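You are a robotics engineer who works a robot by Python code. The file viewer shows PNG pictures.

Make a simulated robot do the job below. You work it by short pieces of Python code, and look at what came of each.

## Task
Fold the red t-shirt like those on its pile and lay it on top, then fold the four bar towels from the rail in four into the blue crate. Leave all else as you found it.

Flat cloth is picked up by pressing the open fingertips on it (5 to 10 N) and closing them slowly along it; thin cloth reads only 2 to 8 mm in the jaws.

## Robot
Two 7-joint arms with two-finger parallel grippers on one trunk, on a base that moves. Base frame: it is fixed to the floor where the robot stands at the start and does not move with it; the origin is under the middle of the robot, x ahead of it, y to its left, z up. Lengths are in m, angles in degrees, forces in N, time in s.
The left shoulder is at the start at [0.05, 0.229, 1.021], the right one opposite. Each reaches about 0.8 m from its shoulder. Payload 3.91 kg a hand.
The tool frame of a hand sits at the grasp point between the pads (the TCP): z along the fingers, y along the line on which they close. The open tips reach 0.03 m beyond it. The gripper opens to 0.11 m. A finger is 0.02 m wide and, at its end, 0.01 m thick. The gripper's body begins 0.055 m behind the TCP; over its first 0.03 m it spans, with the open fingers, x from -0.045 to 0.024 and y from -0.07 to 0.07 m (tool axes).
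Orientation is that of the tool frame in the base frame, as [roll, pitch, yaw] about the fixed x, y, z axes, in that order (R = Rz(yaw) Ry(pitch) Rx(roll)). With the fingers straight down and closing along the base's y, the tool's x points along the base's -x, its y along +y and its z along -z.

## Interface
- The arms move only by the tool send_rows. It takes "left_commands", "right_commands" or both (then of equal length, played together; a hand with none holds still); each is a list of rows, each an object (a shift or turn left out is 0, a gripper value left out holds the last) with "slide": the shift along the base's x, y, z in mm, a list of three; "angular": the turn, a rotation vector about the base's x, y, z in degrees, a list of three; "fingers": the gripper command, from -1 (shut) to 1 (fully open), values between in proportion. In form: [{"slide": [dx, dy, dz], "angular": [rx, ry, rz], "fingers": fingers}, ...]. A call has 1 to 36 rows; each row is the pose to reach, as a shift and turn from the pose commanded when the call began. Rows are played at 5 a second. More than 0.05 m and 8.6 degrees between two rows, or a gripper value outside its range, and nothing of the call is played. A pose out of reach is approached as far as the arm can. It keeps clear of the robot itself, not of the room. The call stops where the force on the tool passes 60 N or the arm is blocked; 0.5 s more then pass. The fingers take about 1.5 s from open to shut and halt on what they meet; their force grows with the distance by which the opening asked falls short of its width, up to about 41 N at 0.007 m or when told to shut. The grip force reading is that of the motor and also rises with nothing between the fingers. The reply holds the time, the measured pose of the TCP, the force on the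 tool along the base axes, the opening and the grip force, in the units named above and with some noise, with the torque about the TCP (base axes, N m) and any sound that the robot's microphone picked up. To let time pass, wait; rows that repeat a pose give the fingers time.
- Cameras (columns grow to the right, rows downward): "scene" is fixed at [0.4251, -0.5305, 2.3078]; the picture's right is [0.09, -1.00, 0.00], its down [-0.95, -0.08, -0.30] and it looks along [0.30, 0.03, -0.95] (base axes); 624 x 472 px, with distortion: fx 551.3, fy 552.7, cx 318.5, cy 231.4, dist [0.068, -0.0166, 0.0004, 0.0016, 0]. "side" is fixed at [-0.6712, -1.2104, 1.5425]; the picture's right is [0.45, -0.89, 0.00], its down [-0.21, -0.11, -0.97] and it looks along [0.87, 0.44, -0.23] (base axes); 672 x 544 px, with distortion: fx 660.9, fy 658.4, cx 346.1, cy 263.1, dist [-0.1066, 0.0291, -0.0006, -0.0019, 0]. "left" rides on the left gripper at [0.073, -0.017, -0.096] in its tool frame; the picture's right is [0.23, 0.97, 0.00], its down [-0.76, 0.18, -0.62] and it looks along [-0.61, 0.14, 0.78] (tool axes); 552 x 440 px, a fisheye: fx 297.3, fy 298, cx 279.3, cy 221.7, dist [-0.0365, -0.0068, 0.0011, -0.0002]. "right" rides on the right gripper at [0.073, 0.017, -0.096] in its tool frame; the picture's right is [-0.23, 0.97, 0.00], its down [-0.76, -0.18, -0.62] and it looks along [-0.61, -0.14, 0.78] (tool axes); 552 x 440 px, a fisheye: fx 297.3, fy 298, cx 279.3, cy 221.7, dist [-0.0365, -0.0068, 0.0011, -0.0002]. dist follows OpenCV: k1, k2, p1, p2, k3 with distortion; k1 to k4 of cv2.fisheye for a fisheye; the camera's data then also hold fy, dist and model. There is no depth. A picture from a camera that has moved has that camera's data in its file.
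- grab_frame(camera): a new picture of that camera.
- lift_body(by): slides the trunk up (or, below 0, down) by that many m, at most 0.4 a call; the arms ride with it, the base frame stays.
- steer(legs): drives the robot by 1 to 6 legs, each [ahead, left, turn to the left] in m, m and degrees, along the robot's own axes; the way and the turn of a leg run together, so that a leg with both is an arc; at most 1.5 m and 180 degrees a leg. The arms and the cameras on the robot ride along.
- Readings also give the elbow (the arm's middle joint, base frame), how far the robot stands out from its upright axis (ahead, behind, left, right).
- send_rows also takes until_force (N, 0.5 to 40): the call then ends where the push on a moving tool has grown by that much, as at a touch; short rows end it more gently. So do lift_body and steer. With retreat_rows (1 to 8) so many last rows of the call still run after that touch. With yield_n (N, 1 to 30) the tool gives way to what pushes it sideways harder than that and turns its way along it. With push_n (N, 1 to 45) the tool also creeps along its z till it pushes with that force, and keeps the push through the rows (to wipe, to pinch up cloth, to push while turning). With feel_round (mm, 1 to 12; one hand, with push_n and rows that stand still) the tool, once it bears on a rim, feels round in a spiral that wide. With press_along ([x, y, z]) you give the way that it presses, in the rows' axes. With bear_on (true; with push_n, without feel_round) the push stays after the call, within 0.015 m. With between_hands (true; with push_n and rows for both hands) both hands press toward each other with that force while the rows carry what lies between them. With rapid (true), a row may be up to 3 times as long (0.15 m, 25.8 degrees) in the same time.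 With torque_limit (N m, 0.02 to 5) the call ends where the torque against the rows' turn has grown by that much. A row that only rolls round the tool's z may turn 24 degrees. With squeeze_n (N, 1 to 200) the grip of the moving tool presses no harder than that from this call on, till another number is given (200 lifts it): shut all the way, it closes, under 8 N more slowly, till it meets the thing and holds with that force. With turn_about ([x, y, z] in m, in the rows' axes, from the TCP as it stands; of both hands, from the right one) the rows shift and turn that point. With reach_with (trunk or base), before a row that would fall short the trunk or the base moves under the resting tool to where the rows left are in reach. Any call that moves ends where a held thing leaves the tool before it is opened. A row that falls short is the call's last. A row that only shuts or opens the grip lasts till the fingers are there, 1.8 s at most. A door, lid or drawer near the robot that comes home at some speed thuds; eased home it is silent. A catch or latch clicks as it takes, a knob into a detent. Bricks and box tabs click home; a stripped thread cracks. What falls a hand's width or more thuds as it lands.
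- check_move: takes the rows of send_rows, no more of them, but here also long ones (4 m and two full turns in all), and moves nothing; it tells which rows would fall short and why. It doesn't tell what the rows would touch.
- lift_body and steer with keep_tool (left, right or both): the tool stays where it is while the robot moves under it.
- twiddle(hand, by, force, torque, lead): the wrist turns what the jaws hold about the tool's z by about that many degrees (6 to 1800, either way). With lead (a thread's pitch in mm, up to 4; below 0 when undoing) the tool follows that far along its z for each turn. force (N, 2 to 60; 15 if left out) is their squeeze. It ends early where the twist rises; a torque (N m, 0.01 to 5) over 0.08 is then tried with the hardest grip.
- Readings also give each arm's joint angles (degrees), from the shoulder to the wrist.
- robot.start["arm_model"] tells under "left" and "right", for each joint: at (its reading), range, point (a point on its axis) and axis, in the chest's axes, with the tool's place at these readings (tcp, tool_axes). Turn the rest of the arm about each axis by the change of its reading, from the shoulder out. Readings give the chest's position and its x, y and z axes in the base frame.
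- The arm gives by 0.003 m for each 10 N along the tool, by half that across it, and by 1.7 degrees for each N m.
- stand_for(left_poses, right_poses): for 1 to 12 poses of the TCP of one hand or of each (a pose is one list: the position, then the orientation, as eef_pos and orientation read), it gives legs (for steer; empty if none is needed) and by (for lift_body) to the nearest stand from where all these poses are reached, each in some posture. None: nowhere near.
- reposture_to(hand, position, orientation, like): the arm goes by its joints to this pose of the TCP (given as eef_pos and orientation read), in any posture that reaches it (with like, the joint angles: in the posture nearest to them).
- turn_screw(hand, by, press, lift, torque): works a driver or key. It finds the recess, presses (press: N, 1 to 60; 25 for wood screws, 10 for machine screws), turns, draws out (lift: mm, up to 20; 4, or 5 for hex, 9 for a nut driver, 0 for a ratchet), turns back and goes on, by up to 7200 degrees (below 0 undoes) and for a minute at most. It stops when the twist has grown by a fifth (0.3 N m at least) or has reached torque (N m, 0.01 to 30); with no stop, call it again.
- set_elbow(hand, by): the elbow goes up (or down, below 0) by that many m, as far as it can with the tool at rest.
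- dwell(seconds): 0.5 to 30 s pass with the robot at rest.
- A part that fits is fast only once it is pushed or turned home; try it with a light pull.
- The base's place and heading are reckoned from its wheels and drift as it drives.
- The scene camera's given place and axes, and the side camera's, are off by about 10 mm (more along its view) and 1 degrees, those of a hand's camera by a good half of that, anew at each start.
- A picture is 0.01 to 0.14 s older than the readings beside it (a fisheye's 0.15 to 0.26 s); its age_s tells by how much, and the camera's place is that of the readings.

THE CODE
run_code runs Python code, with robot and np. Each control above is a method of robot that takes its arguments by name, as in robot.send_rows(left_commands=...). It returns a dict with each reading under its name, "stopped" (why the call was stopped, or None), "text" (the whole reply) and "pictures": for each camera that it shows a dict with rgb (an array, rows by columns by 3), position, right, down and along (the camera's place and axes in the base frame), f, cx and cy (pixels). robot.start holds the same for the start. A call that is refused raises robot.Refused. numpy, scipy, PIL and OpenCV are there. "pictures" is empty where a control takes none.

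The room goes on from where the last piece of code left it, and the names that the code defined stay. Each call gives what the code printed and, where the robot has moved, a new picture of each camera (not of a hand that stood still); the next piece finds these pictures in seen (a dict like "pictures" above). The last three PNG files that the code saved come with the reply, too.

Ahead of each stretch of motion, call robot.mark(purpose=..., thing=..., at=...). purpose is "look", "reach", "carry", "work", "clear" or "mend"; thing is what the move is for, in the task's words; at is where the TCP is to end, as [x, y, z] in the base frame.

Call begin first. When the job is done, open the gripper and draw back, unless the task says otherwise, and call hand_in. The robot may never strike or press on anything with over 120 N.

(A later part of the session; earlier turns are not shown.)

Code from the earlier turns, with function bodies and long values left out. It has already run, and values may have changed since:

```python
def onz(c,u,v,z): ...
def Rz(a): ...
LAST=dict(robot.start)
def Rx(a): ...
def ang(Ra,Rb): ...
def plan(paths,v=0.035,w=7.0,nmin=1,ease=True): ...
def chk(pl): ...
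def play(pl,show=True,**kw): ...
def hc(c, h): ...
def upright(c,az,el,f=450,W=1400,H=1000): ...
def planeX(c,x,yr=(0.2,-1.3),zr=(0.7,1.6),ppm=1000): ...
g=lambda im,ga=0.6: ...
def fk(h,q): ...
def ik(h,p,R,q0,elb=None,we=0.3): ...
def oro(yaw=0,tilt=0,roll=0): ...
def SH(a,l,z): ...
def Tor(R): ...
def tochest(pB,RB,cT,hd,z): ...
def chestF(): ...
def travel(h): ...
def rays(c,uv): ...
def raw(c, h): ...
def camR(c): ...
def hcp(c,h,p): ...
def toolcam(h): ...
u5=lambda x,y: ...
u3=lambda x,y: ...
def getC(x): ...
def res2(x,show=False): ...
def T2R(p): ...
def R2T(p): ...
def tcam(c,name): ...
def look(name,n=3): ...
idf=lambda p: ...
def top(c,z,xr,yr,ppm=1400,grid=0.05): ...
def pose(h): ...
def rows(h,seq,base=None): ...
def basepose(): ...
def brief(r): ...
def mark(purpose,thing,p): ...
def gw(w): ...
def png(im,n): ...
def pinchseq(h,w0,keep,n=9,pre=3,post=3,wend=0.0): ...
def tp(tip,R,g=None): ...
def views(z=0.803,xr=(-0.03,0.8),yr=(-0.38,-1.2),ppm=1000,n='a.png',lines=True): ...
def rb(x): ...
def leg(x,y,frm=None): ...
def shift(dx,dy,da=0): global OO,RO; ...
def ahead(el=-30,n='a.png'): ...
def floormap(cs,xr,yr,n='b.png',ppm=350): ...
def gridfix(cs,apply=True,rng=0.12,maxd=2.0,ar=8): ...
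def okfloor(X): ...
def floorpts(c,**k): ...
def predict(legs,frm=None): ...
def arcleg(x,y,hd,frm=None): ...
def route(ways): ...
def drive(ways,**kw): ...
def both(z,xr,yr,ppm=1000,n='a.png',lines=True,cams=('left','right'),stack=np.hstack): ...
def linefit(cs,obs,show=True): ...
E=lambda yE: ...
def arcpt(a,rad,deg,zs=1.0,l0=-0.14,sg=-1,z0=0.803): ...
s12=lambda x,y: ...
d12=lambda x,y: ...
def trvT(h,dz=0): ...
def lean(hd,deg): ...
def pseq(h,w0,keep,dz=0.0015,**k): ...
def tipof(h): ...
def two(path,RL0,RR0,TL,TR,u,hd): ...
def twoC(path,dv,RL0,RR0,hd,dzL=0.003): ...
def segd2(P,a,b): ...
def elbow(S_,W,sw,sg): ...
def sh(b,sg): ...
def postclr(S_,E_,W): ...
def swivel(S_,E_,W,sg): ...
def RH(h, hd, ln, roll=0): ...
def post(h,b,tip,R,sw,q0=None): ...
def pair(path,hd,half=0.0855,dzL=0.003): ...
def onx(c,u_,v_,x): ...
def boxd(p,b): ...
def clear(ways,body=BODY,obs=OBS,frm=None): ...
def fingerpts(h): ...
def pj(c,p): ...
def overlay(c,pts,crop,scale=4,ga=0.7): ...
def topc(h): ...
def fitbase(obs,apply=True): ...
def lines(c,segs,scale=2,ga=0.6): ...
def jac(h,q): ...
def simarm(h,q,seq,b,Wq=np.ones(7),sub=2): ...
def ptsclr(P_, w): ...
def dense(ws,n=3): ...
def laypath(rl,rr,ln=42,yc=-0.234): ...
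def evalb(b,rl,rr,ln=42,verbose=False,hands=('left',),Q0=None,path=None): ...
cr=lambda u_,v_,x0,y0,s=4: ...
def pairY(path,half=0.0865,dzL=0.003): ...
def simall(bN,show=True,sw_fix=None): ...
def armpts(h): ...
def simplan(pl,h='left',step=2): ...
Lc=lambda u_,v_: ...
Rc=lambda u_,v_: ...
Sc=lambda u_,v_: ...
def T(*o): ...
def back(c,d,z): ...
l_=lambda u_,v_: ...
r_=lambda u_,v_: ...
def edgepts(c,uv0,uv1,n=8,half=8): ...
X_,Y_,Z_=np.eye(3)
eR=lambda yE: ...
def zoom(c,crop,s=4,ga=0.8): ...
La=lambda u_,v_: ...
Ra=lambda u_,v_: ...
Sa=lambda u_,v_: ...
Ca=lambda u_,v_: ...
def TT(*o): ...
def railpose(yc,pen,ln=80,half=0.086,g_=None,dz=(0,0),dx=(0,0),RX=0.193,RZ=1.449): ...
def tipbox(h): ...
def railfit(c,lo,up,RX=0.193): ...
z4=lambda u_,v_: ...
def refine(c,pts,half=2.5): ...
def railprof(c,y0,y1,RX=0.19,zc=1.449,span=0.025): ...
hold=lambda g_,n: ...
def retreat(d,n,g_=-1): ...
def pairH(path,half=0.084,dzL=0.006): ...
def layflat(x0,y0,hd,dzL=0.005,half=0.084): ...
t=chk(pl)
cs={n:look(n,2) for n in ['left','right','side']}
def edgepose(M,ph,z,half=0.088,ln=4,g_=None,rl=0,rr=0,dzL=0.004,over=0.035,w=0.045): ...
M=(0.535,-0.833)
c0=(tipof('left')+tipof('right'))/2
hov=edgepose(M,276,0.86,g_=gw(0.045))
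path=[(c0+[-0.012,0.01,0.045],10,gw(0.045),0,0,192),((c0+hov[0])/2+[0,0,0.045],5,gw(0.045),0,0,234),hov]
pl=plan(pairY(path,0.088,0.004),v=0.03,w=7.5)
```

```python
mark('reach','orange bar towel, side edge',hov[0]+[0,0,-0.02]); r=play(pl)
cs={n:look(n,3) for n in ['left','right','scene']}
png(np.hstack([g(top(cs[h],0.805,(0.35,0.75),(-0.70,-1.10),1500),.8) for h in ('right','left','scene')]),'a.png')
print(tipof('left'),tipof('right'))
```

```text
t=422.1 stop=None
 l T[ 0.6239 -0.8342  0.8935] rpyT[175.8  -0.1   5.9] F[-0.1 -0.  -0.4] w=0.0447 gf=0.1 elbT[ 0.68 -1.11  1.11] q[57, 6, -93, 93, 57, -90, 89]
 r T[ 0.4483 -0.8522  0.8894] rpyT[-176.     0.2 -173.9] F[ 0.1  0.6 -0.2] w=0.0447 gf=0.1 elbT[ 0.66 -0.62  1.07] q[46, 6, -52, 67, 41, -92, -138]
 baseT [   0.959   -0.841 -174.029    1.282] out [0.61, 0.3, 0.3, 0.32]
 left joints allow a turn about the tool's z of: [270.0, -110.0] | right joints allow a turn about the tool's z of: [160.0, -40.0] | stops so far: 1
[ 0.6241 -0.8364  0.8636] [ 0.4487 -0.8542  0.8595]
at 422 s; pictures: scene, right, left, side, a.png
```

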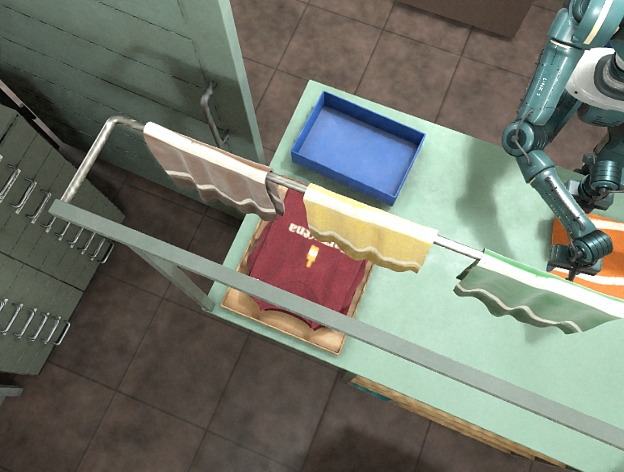

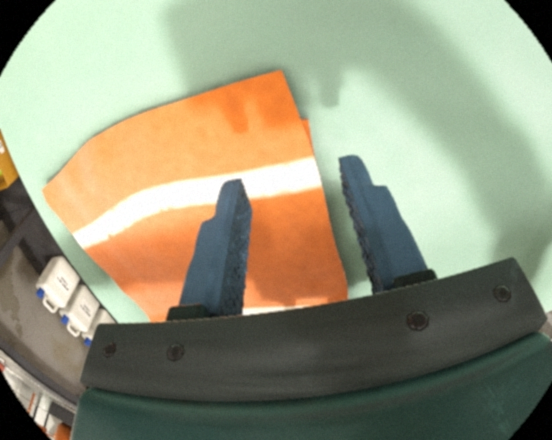

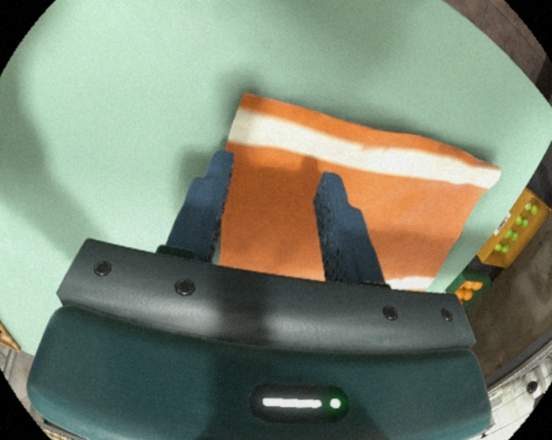

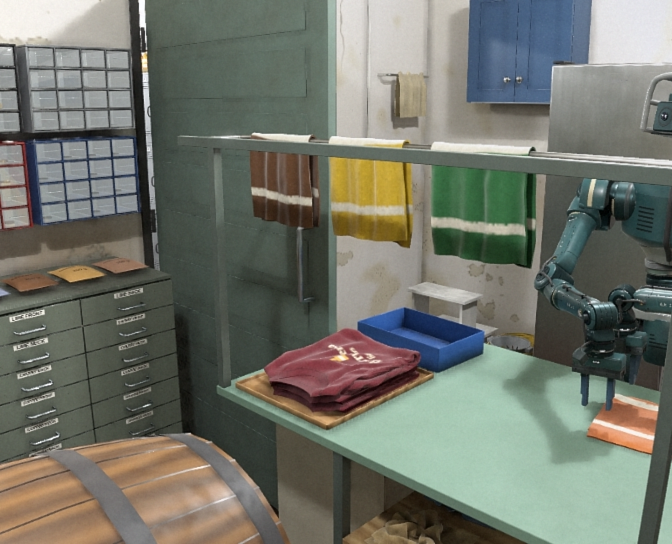

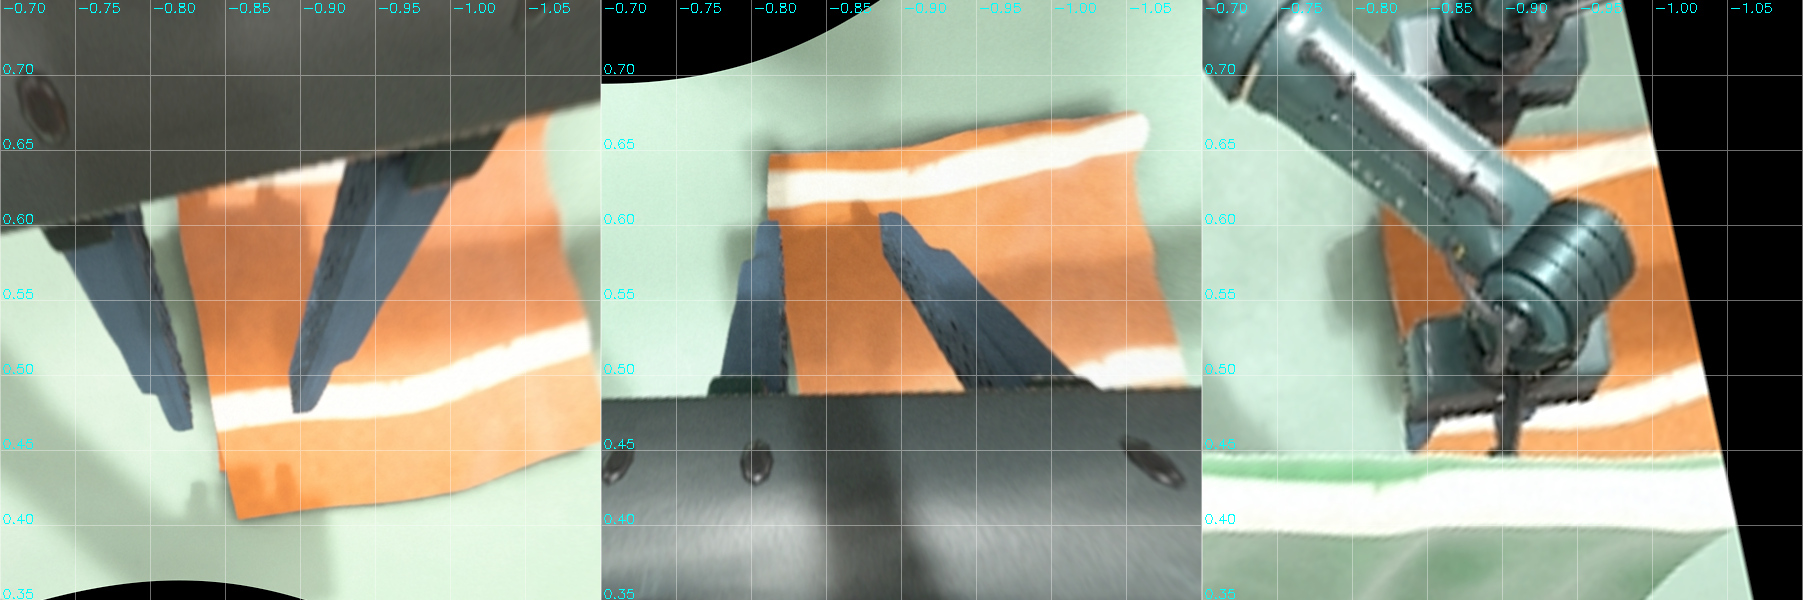

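```python
Rv=RH('left',276,0,0); u6=Rz(6)@np.array([1,0,0.])
t0=np.array([0.612,-0.935,0.822])
mark('mend','orange bar towel, evening its ends',t0+u6*0.028+[0,0,0.015])
pl=plan({'left':[tp(t0+[0.003,0.02,0.025],Rv,gw(0.108)),tp(t0,Rv,gw(0.108))]},v=0.025); print(chk(pl))
r=play(pl,show=False)
r=play(plan({'left':[tp(t0+[0,0,-0.022],Rv)]},v=0.004,ease=False),until_force=2.5); print(tipof('left'))
```

```text
every row is in reach
t=425.4 stop=stopped in row 5 (left hand): the force on the tool changed by as much as was asked; the commanded pose now lies on the row's line, as far along as the tool got
 l T[ 0.6122 -0.9354  0.8418] rpyT[180.   0.   6.] F[ 0.2 -0.4  1.8] w=0.1083 gf=0.2 elbT[ 0.71 -1.21  1.11] q[54, 24, -94, 98, 54, -77, 79]
 r T[ 0.4487 -0.8525  0.8898] rpyT[-176.     0.1 -174. ] F[ 0.2  0.5 -0.5] w=0.0447 gf=0.1 elbT[ 0.66 -0.62  1.07] q[46, 6, -52, 67, 41, -91, -138]
 baseT [   0.959   -0.841 -174.029    1.282] out [0.61, 0.3, 0.4, 0.32]
 left joints allow a turn about the tool's z of: [270.0, -130.0] | stops so far: 1 | stopped in row 5 (left hand): the force on the tool changed by as much as was asked; the commanded pose now lies on the row's line, as far along as the tool got
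[ 0.6122 -0.9354  0.8118]
at 425 s; pictures: scene, left, side
```

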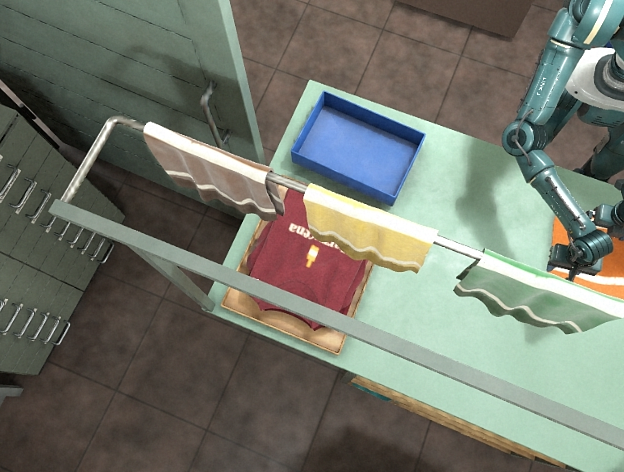

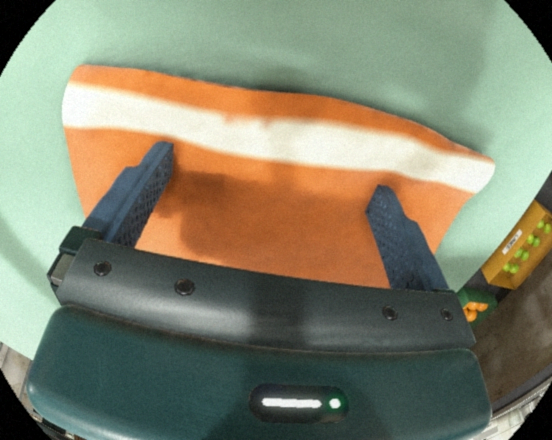

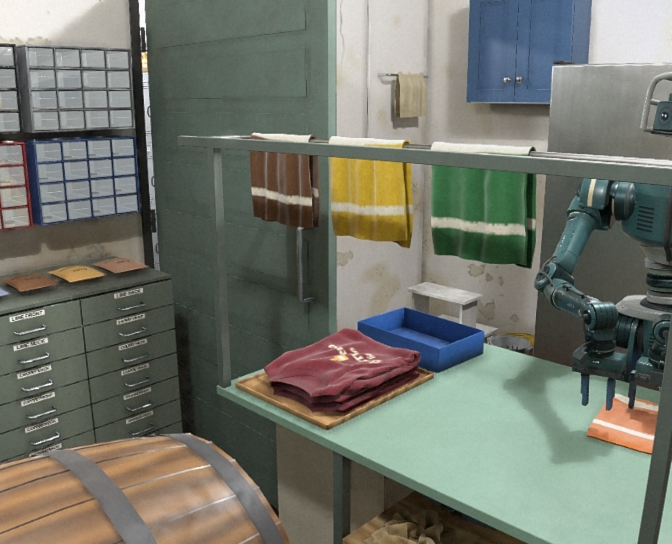

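```python
t1=tipof('left')
r=play(plan({'left':[tp(t1+u6*0.025,Rv)]},v=0.006,ease=False))
cs={n:look(n,3) for n in ['left','right']}
png(np.hstack([g(top(cs[h],0.805,(0.35,0.75),(-0.75,-1.15),1500),.9) for h in ('right','left')]),'a.png')
```

```text
t=426.8 stop=None
 l T[ 0.6373 -0.9324  0.8419] rpyT[180.    0.1   6. ] F[-0.9 -0.4  1.4] w=0.1086 gf=0.1 elbT[ 0.72 -1.21  1.1 ] q[52, 26, -94, 103, 51, -79, 83]
 r T[ 0.4485 -0.8525  0.8897] rpyT[-176.     0.1 -174. ] F[ 0.1  0.7 -0.3] w=0.0447 gf=0.1 elbT[ 0.66 -0.62  1.07] q[46, 6, -52, 67, 41, -91, -138]
 baseT [   0.959   -0.841 -174.029    1.282] out [0.61, 0.3, 0.4, 0.32]
 left joints allow a turn about the tool's z of: [280.0, -130.0] | stops so far: 1
at 427 s; pictures: scene, left, side, a.png
```

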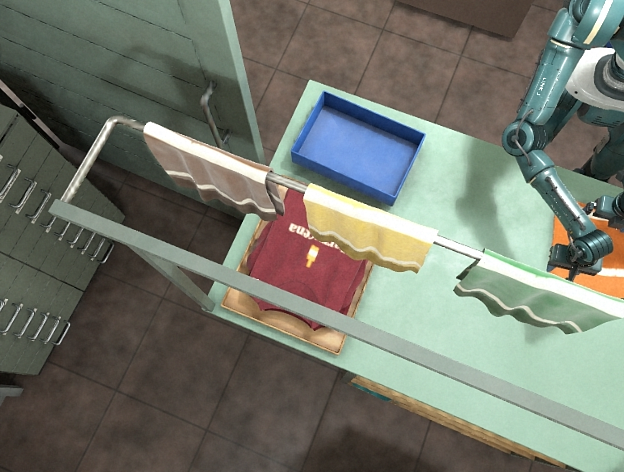

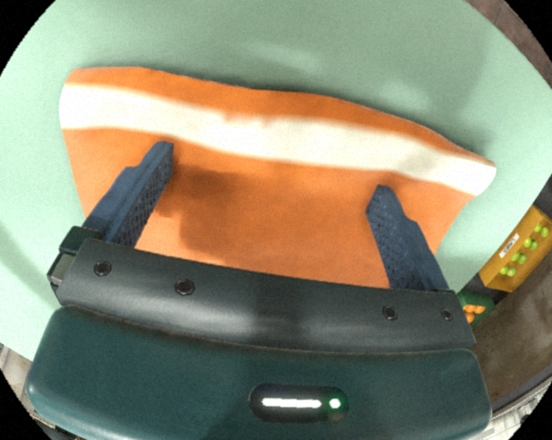

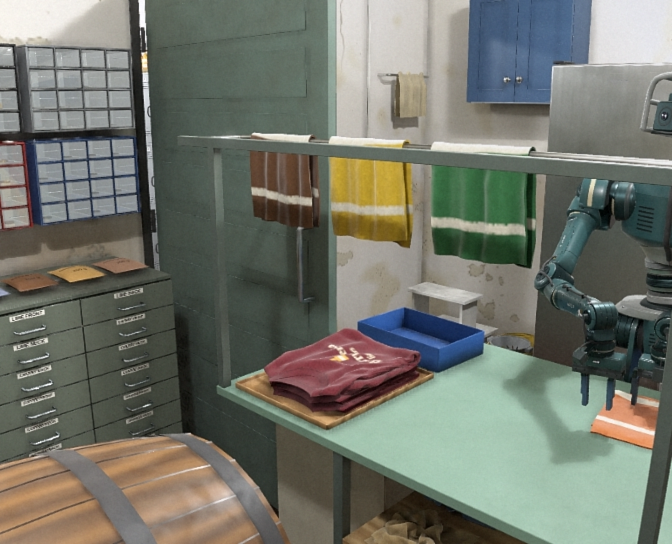

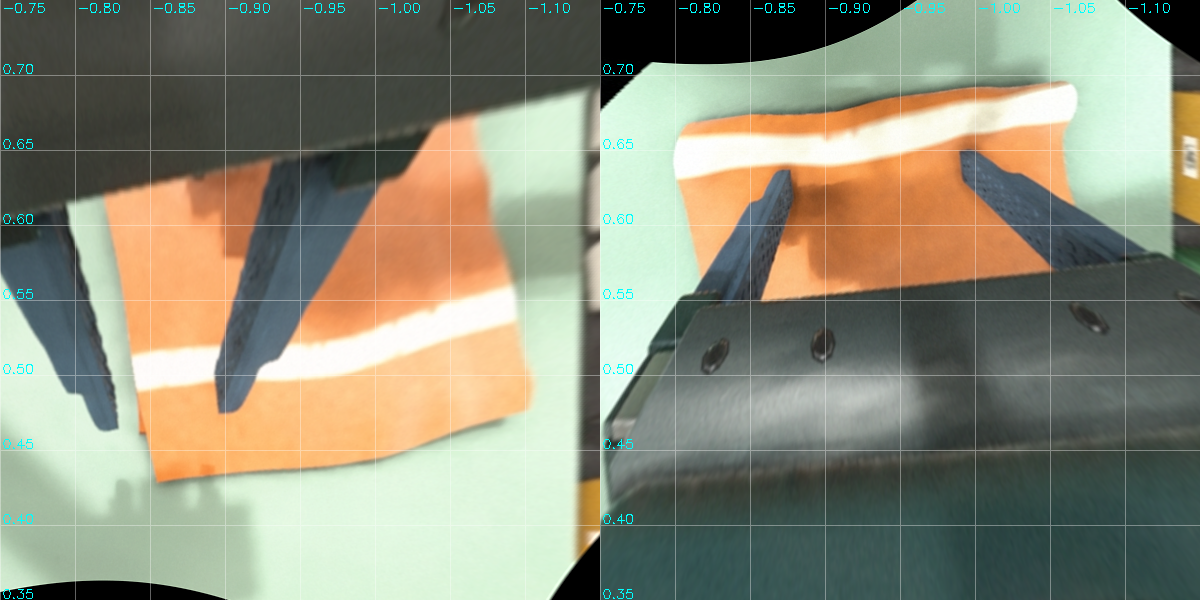

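```python
tL,tR=tipof('left'),tipof('right')
eL=np.array([0.462,-1.045,0.85]); eR_=np.array([0.437,-0.885,0.846])
mark('mend','orange bar towel, evening its ends',eR_)
pl=plan({'left':[tp(tL+[-0.003,-0.008,0.035],RH('left',268,0),gw(0.08)),tp((0.56,-1.02,0.87),RH('left',230,0),gw(0.045)),tp(eL,RH('left',190,0),gw(0.036))],
 'right':[tp(tR+[0,-0.002,0.003],RH('right',266,3),gw(0.045)),tp((0.445,-0.87,0.862),RH('right',228,1),gw(0.045)),tp(eR_,RH('right',186,0),gw(0.036))]},v=0.03,w=7.5)
t=chk(pl); print(len(pl['left']),t)
if t.startswith('every'): r=play(pl)
cs={n:look(n,3) for n in ['left','right']}
png(np.hstack([g(top(cs[h],0.804,(0.38,0.72),(-0.80,-1.14),2000),1.0) for h in ('right','left')]),'a.png')
```

```text
14 every row is in reach
t=430.0 stop=None
 l T[ 0.4616 -1.0448  0.8792] rpyT[-179.9    0.   -80.2] F[ 0.   0.  -0.4] w=0.0636 gf=0.1 elbT[ 0.68 -1.22  1.18] q[69, 26, -96, 71, 76, -70, -38]
 r T[ 0.4377 -0.8852  0.8757] rpyT[-180.    -0.2   96. ] F[0.2 0.5 0.1] w=0.0357 gf=0.0 elbT[ 0.67 -0.7   1.07] q[44, -8, -38, 52, 20, -92, -55]
 baseT [   0.959   -0.841 -174.029    1.282] out [0.58, 0.3, 0.41, 0.3]
 left joints allow a turn about the tool's z of: [130.0, -210.0] | right joints allow a turn about the tool's z of: [140.0, -130.0] | stops so far: 1
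at 432 s; pictures: scene, right, left, side, a.png
```

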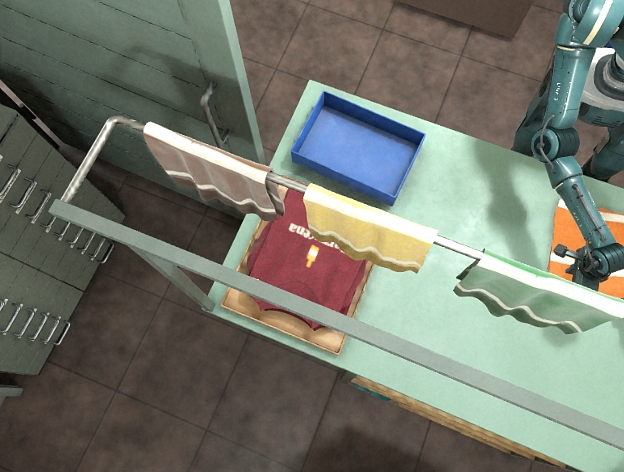

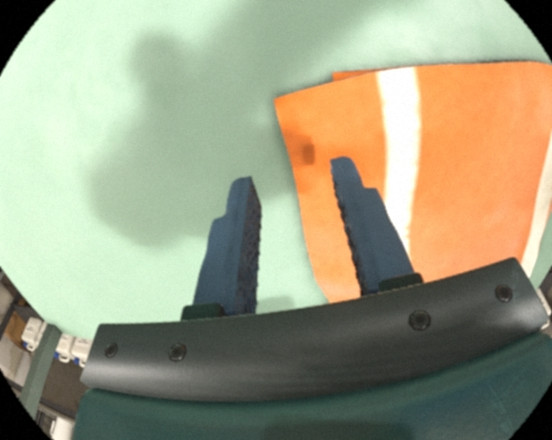

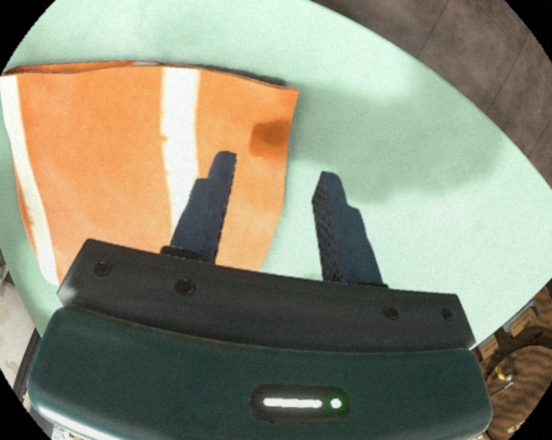

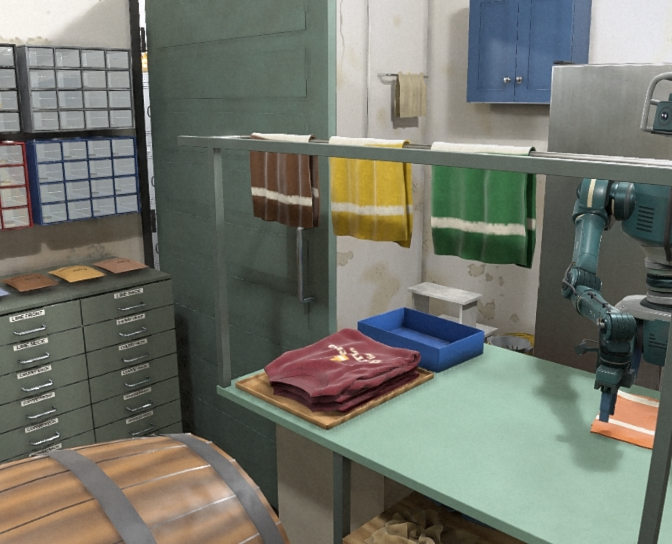

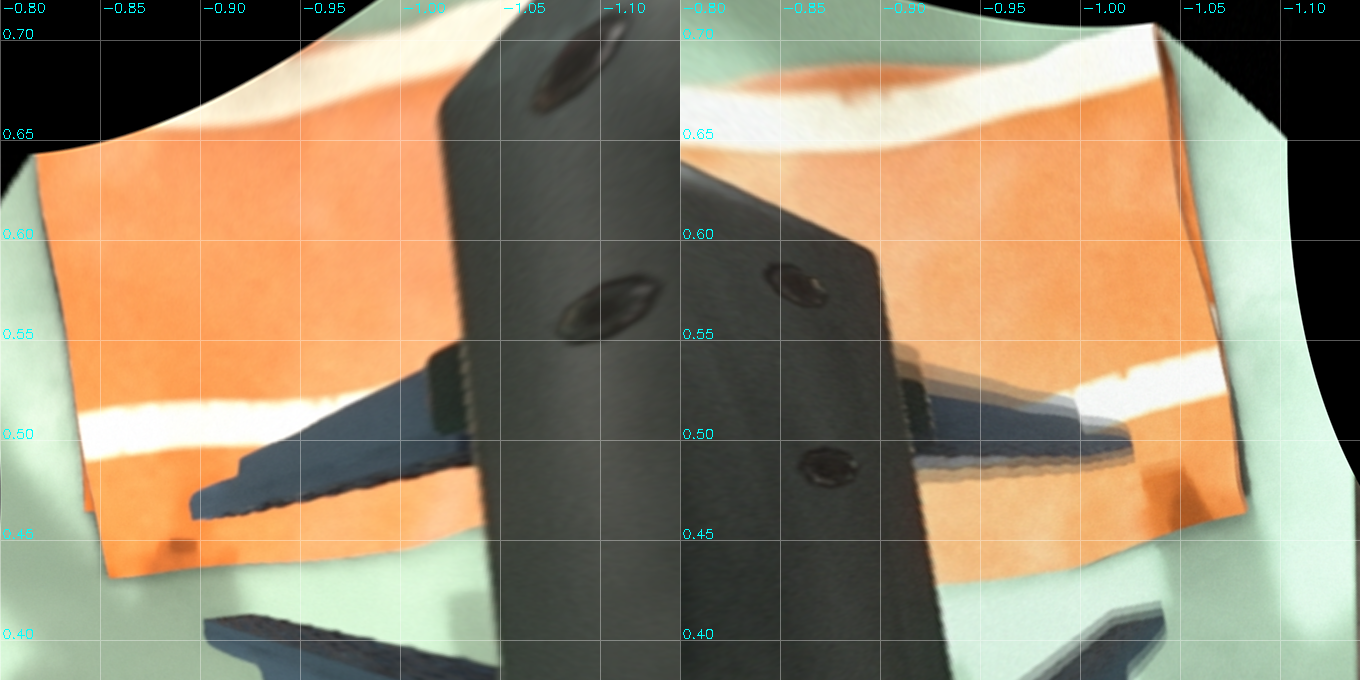

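```python
RLq,RRq=RH('left',192,0),RH('right',186,0)
pl=plan({'left':[tp((0.459,-1.048,0.813),RLq)],'right':[tp((0.4375,-0.884,0.809),RRq)]},v=0.012); r=play(pl,show=False)
print(LAST['left_gripper_width'])
pl={'left':pinchseq('left',0.036,Rz(12)@X_,n=6,pre=3,post=3),'right':pinchseq('right',0.036,Rz(6)@X_,n=6,pre=3,post=3)}
r=play(pl,push_n=6,squeeze_n=18); print(tipof('left'),tipof('right'))
```

```text
0.0366
t=435.5 stop=None
 l T[ 0.4758 -1.0433  0.8414] rpyT[179.7   0.2 -78. ] F[1.  1.8 8.2] w=0.0042 gf=24.2 elbT[ 0.69 -1.22  1.16] q[65, 26, -97, 70, 74, -66, -35]
 r T[ 0.4533 -0.882   0.8321] rpyT[-179.7    0.6   95.8] F[0.2 0.2 5.2] w=0.0000 gf=10.2 elbT[ 0.68 -0.69  1.06] q[40, -7, -39, 50, 20, -86, -56]
 baseT [   0.961   -0.84  -174.029    1.282] out [0.57, 0.3, 0.41, 0.3]
 left joints allow a turn about the tool's z of: [140.0, -210.0] | right joints allow a turn about the tool's z of: [170.0, -130.0] | stops so far: 1
[ 0.4756 -1.0433  0.8114] [ 0.4532 -0.8824  0.8021]
at 436 s; pictures: scene, right, left, side
```

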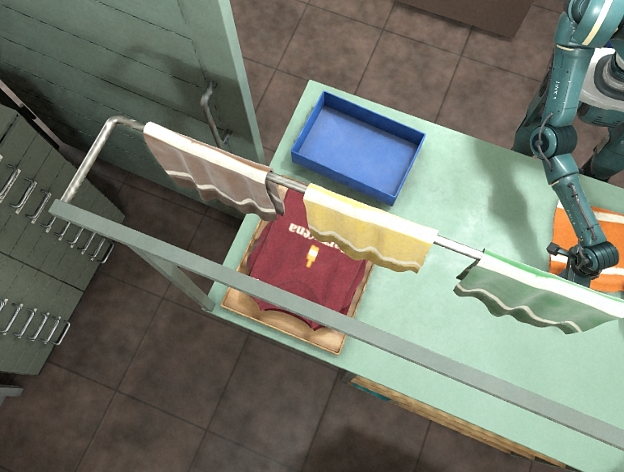

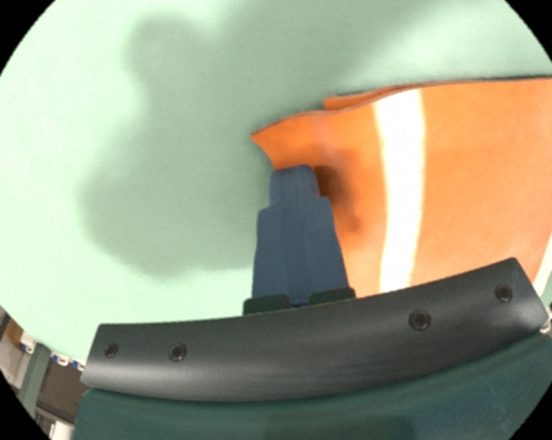

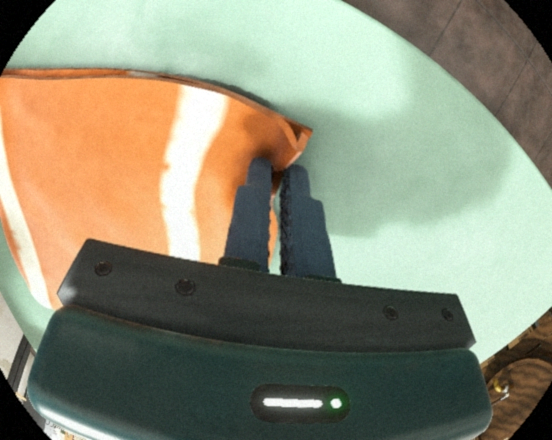

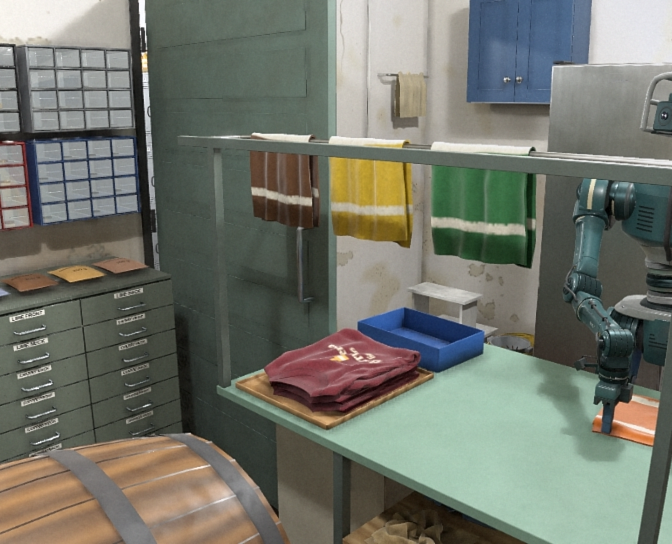

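```python
cs={n:look(n,4) for n in ['left','right']}
png(np.hstack([zoom(cs['left'],(180,60,350,260),5,.9),zoom(cs['right'],(220,60,390,260),5,.9)]),'a.png')
print(onz(cs['left'],311,130,0.808),onz(cs['left'],296,143,0.815))
```

```text
[ 0.4716 -1.0735  0.808 ] [ 0.4767 -1.0667  0.815 ]
at 436 s; pictures: a.png
```

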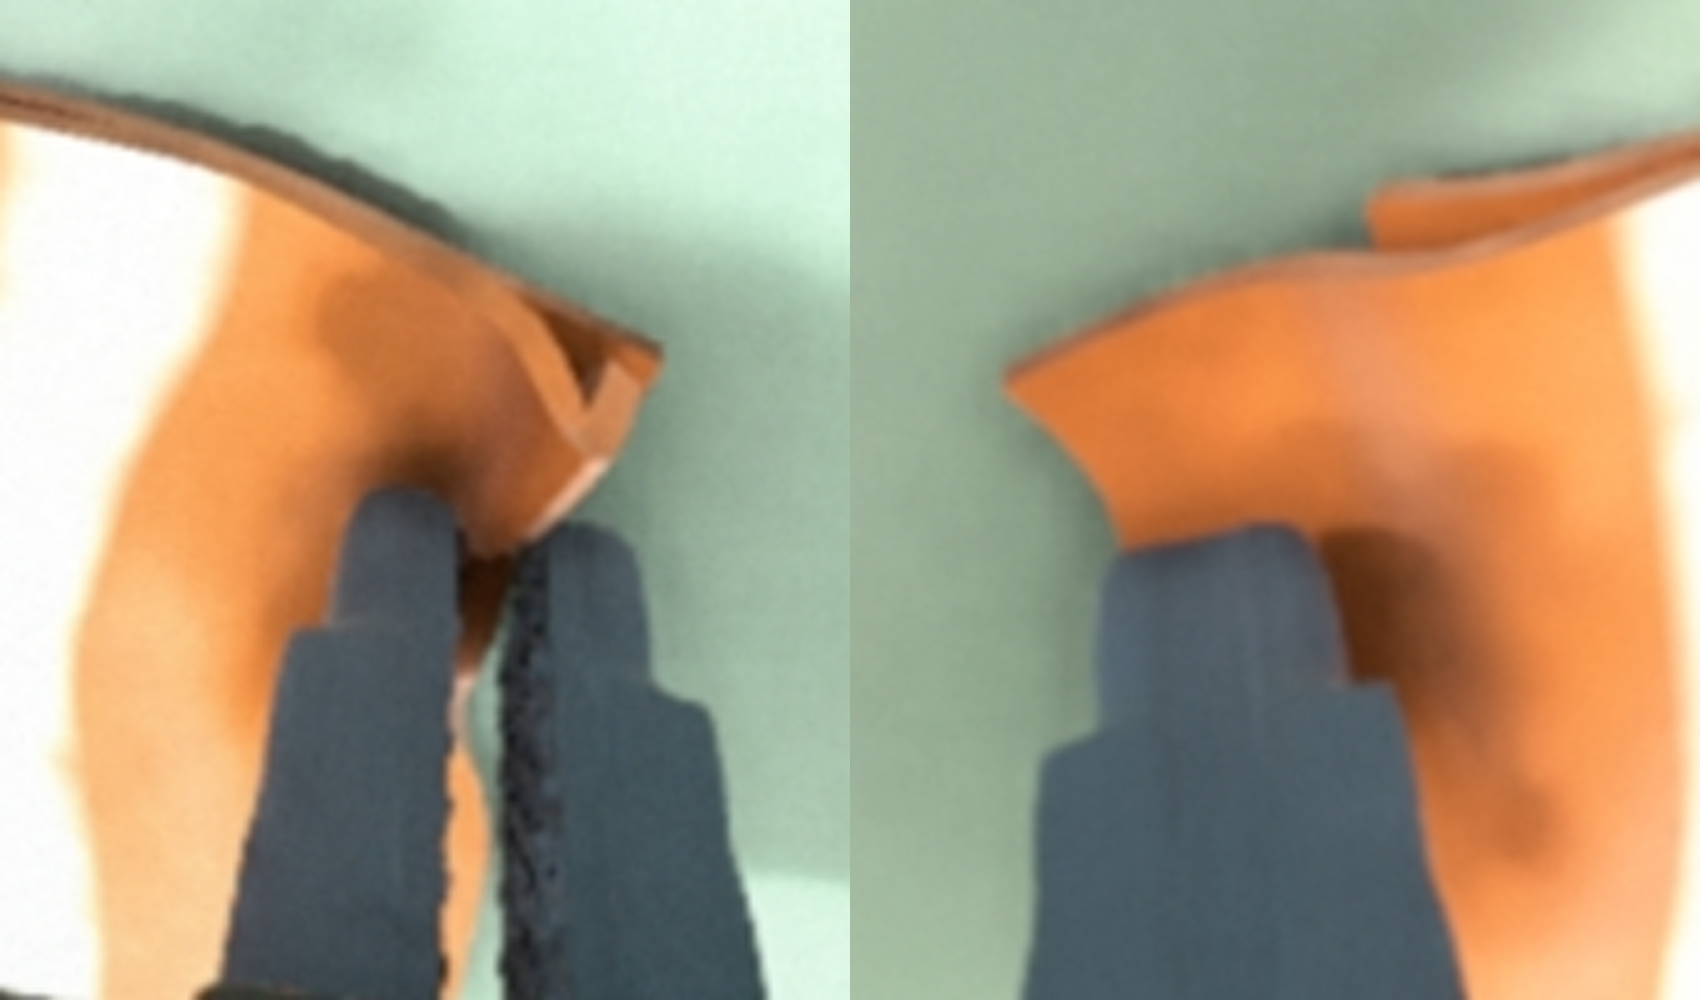

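```python
RRq=RH('right',186,-6); tR=tipof('right')
pl=plan({'right':[tp(tR+[-0.006,0,0.012],RH('right',186,-3),gw(0.038)),tp((0.438,-0.884,0.814),RRq,gw(0.038)),tp((0.438,-0.884,0.806),RRq,gw(0.038))]},v=0.008,w=3)
r=play(pl,squeeze_n=200)
cs={n:look(n,2) for n in ['right']}
png(g(top(cs['right'],0.803,(0.38,0.55),(-0.80,-0.97),4000),1.0),'a.png')
```

```text
t=437.5 stop=None
 l T[ 0.4754 -1.0436  0.8414] rpyT[179.8   0.5 -78. ] F[1.4 1.3 7.8] w=0.0045 gf=18.0 elbT[ 0.69 -1.22  1.16] q[65, 26, -97, 70, 74, -65, -35]
 r T[ 0.4345 -0.8844  0.8326] rpyT[173.8  -0.5  96. ] F[-0.4  0.9  0.3] w=0.0381 gf=0.9 elbT[ 0.65 -0.73  1.11] q[51, -14, -36, 26, 23, -82, -62]
 baseT [   0.96    -0.841 -174.029    1.282] out [0.6, 0.3, 0.41, 0.3]
 right joints allow a turn about the tool's z of: [240.0, -110.0] | stops so far: 1
at 438 s; pictures: scene, right, side, a.png
```

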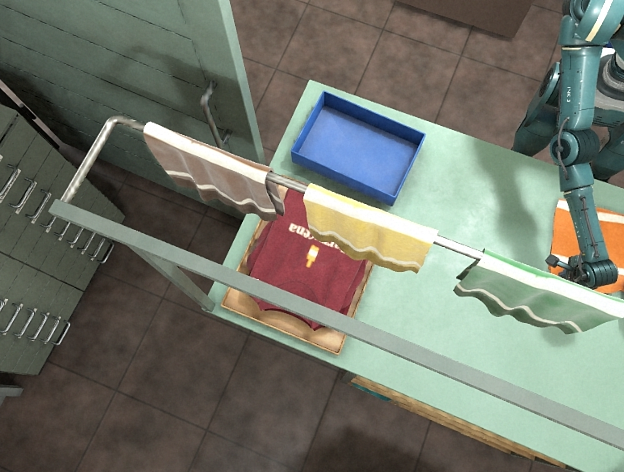

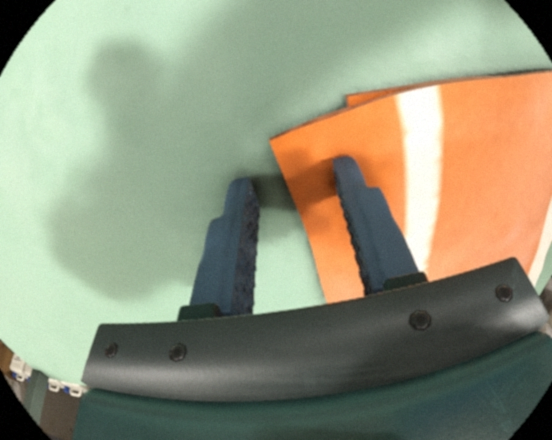

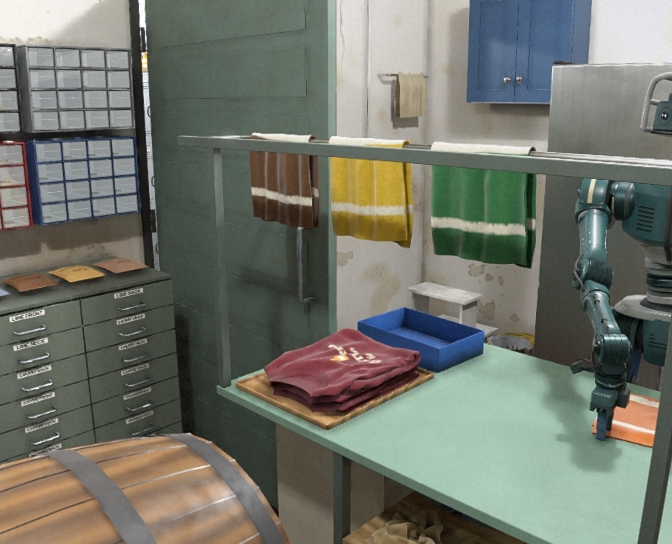

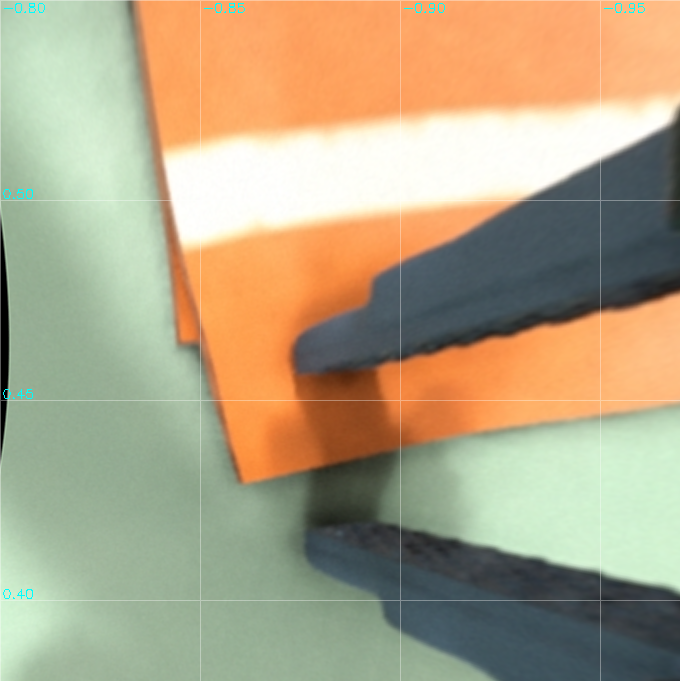

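```python
pl={'right':pseq('right',0.038,Rz(6)@X_,dz=0.002,n=6,pre=3,post=3)}
r=play(pl,push_n=7,squeeze_n=18); print(tipof('right'))
```

```text
t=440.1 stop=None
 l T[ 0.4755 -1.0435  0.8415] rpyT[179.7   0.5 -78. ] F[0.9 1.3 7.7] w=0.0045 gf=17.2 elbT[ 0.69 -1.22  1.16] q[65, 26, -97, 70, 74, -65, -35]
 r T[ 0.4512 -0.8833  0.8313] rpyT[174.   -0.1  96. ] F[0.1 0.3 7.3] w=0.0033 gf=12.0 elbT[ 0.67 -0.71  1.08] q[45, -11, -37, 38, 22, -87, -59]
 baseT [   0.961   -0.841 -174.029    1.283] out [0.58, 0.3, 0.41, 0.3]
 right joints allow a turn about the tool's z of: [190.0, -120.0] | stops so far: 1
[ 0.4543 -0.8829  0.8015]
at 440 s; pictures: scene, right, side
```

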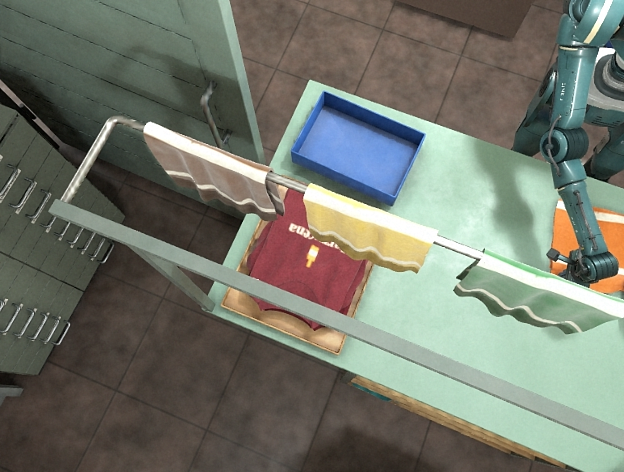

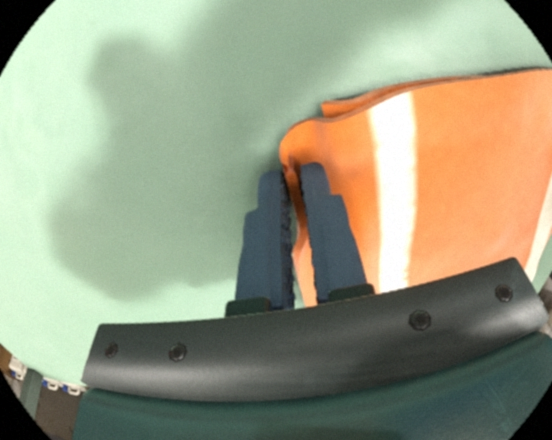

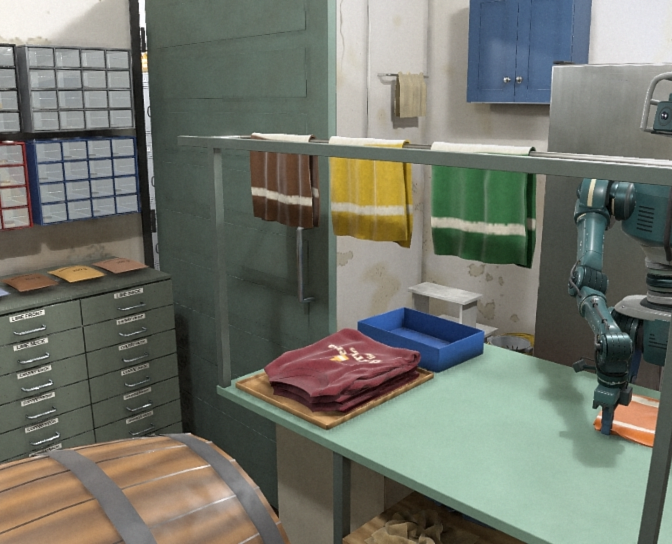

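```python
tL,tR=tipof('left'),tipof('right'); zL,zR=0.8075,0.8005
dL=np.array([0.008,0.009,0]); dR=np.array([0.033,0.010,0])
# (s along u6, height, lean, share of the correction)
P=[(0.015,0.04,0,0),(0.065,0.12,6,0.1),(0.14,0.185,8,0.3),(0.215,0.205,3,0.6),(0.225,0.178,0,1),(0.17,0.165,6,1),(0.08,0.105,6,1),(0.012,0.032,2,1),(0.0,0.008,0,1)]
paths={'left':[tp(np.r_[tL[:2],zL]+u6*s+[0,0,z]+dL*f,RH('left',192-4*f,ln)) for s,z,ln,f in P],'right':[tp(np.r_[tR[:2],zR]+u6*s+[0,0,z+0.002]+dR*f*np.array([1-0.55*s/0.225,1,1]),RH('right',186,ln)) for s,z,ln,f in P]}
pl=plan(paths,v=0.026,w=5); print(len(pl['left'])); print(chk(pl)); simplan(pl,'right',4); simplan(pl,'left',4)
```

```text
28
every row is in reach
r 0 [ 43.  -9. -38.  46.  22. -90. -57.] [ 0.676 -0.702  1.071] [ 0.44 -0.88  1.03] 21 
r 4 [  33.   -2.  -40.   83.   18. -106.  -48.] [ 0.708 -0.662  1.032] [ 0.51 -0.88  1.11] 21 
r 8 [  29.   -1.  -42.  106.   16. -122.  -41.] [ 0.728 -0.655  1.019] [ 0.59 -0.87  1.18] 19 
r 12 [  23.   -4.  -46.  123.   15. -138.  -33.] [ 0.759 -0.67   1.004] [ 0.67 -0.86  1.22] 14 
r 16 [  19.   -0.  -47.  122.   14. -132.  -34.] [ 0.775 -0.647  0.994] [ 0.67 -0.85  1.19] 14 
r 20 [  24.    2.  -44.  106.   15. -117.  -41.] [ 0.749 -0.637  1.005] [ 0.6  -0.86  1.14] 19 
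r 24 [  29.   -0.  -42.   83.   17. -102.  -47.] [ 0.724 -0.65   1.02 ] [ 0.53 -0.87  1.08] 21 
r 27 [ 34.  -3. -41.  65.  19. -93. -52.] [ 0.708 -0.668  1.034] [ 0.49 -0.87  1.03] 22 
l 0 [ 66.  27. -97.  72.  74. -66. -34.] [ 0.689 -1.221  1.164] [ 0.48 -1.04  1.04] 92 [1.298 1.311 1.305 1.068 1.068 1.159]
l 4 [ 73.  36. -97.  97.  70. -73. -20.] [ 0.705 -1.267  1.202] [ 0.53 -1.04  1.12] 91 [1.298 1.333 1.353 1.084 1.081 1.173]
l 8 [ 78.  44. -95. 119.  69. -81.  -7.] [ 0.726 -1.298  1.232] [ 0.61 -1.03  1.19] 90 [1.298 1.333 1.391 1.111 1.105 1.198]
l 12 [ 81.  48. -94. 138.  73. -88.   5.] [ 0.739 -1.312  1.245] [ 0.69 -1.02  1.23] 88 [1.298 1.333 1.409 1.147 1.142 1.234]
l 16 [ 77.  47. -97. 135.  67. -85.   2.] [ 0.737 -1.307  1.229] [ 0.69 -1.01  1.2 ] 89 [1.298 1.333 1.403 1.141 1.136 1.227]
l 20 [ 74.  42. -98. 115.  65. -77. -11.] [ 0.722 -1.289  1.214] [ 0.6  -1.02  1.15] 91 [1.298 1.333 1.381 1.105 1.099 1.192]
l 24 [ 70.  33. -99.  90.  69. -70. -25.] [ 0.699 -1.251  1.186] [ 0.52 -1.03  1.08] 92 [1.298 1.329 1.336 1.075 1.072 1.164]
l 27 [ 66.  26. -98.  72.  74. -66. -36.] [ 0.686 -1.216  1.162] [ 0.48 -1.03  1.04] 92 [1.298 1.306 1.3   1.061 1.062 1.152]
at 440 s; pictures: scene, side
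```

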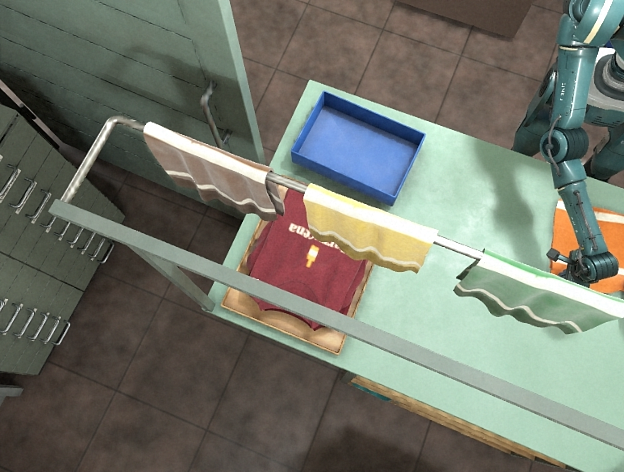

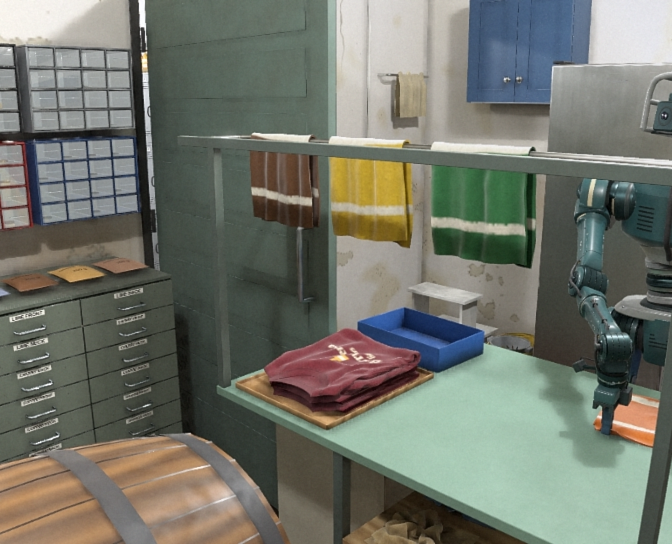

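```python
pl=plan({h:paths[h][:-1] for h in paths},v=0.026,w=5); r=play(pl)
cs={n:look(n,3) for n in ['left','right']}
png(np.hstack([g(top(cs[h],0.804,(0.38,0.72),(-0.80,-1.14),2000),1.0) for h in ('right','left')]),'a.png'); print(tipof('left'),tipof('right'))
```

```text
t=446.1 stop=None
 l T[ 0.4961 -1.034   0.8652] rpyT[178.   -0.4 -81.8] F[ 0.6  0.3 -0.1] w=0.0039 gf=14.9 elbT[ 0.69 -1.23  1.17] q[67, 29, -98, 81, 70, -68, -30]
 r T[ 0.4993 -0.8703  0.8604] rpyT[-178.1   -0.2   95.9] F[0.  0.9 0. ] w=0.0030 gf=16.8 elbT[ 0.62 -0.6   1.11] q[57, 12, -84, 74, 57, -79, -26]
 baseT [   0.959   -0.841 -174.029    1.282] out [0.53, 0.3, 0.43, 0.34]
 left joints allow a turn about the tool's z of: [140.0, -210.0] | right joints allow a turn about the tool's z of: [230.0, -150.0] | stops so far: 1
[ 0.4951 -1.0344  0.8352] [ 0.4983 -0.8703  0.8304]
at 446 s; pictures: scene, right, left, side, a.png
```

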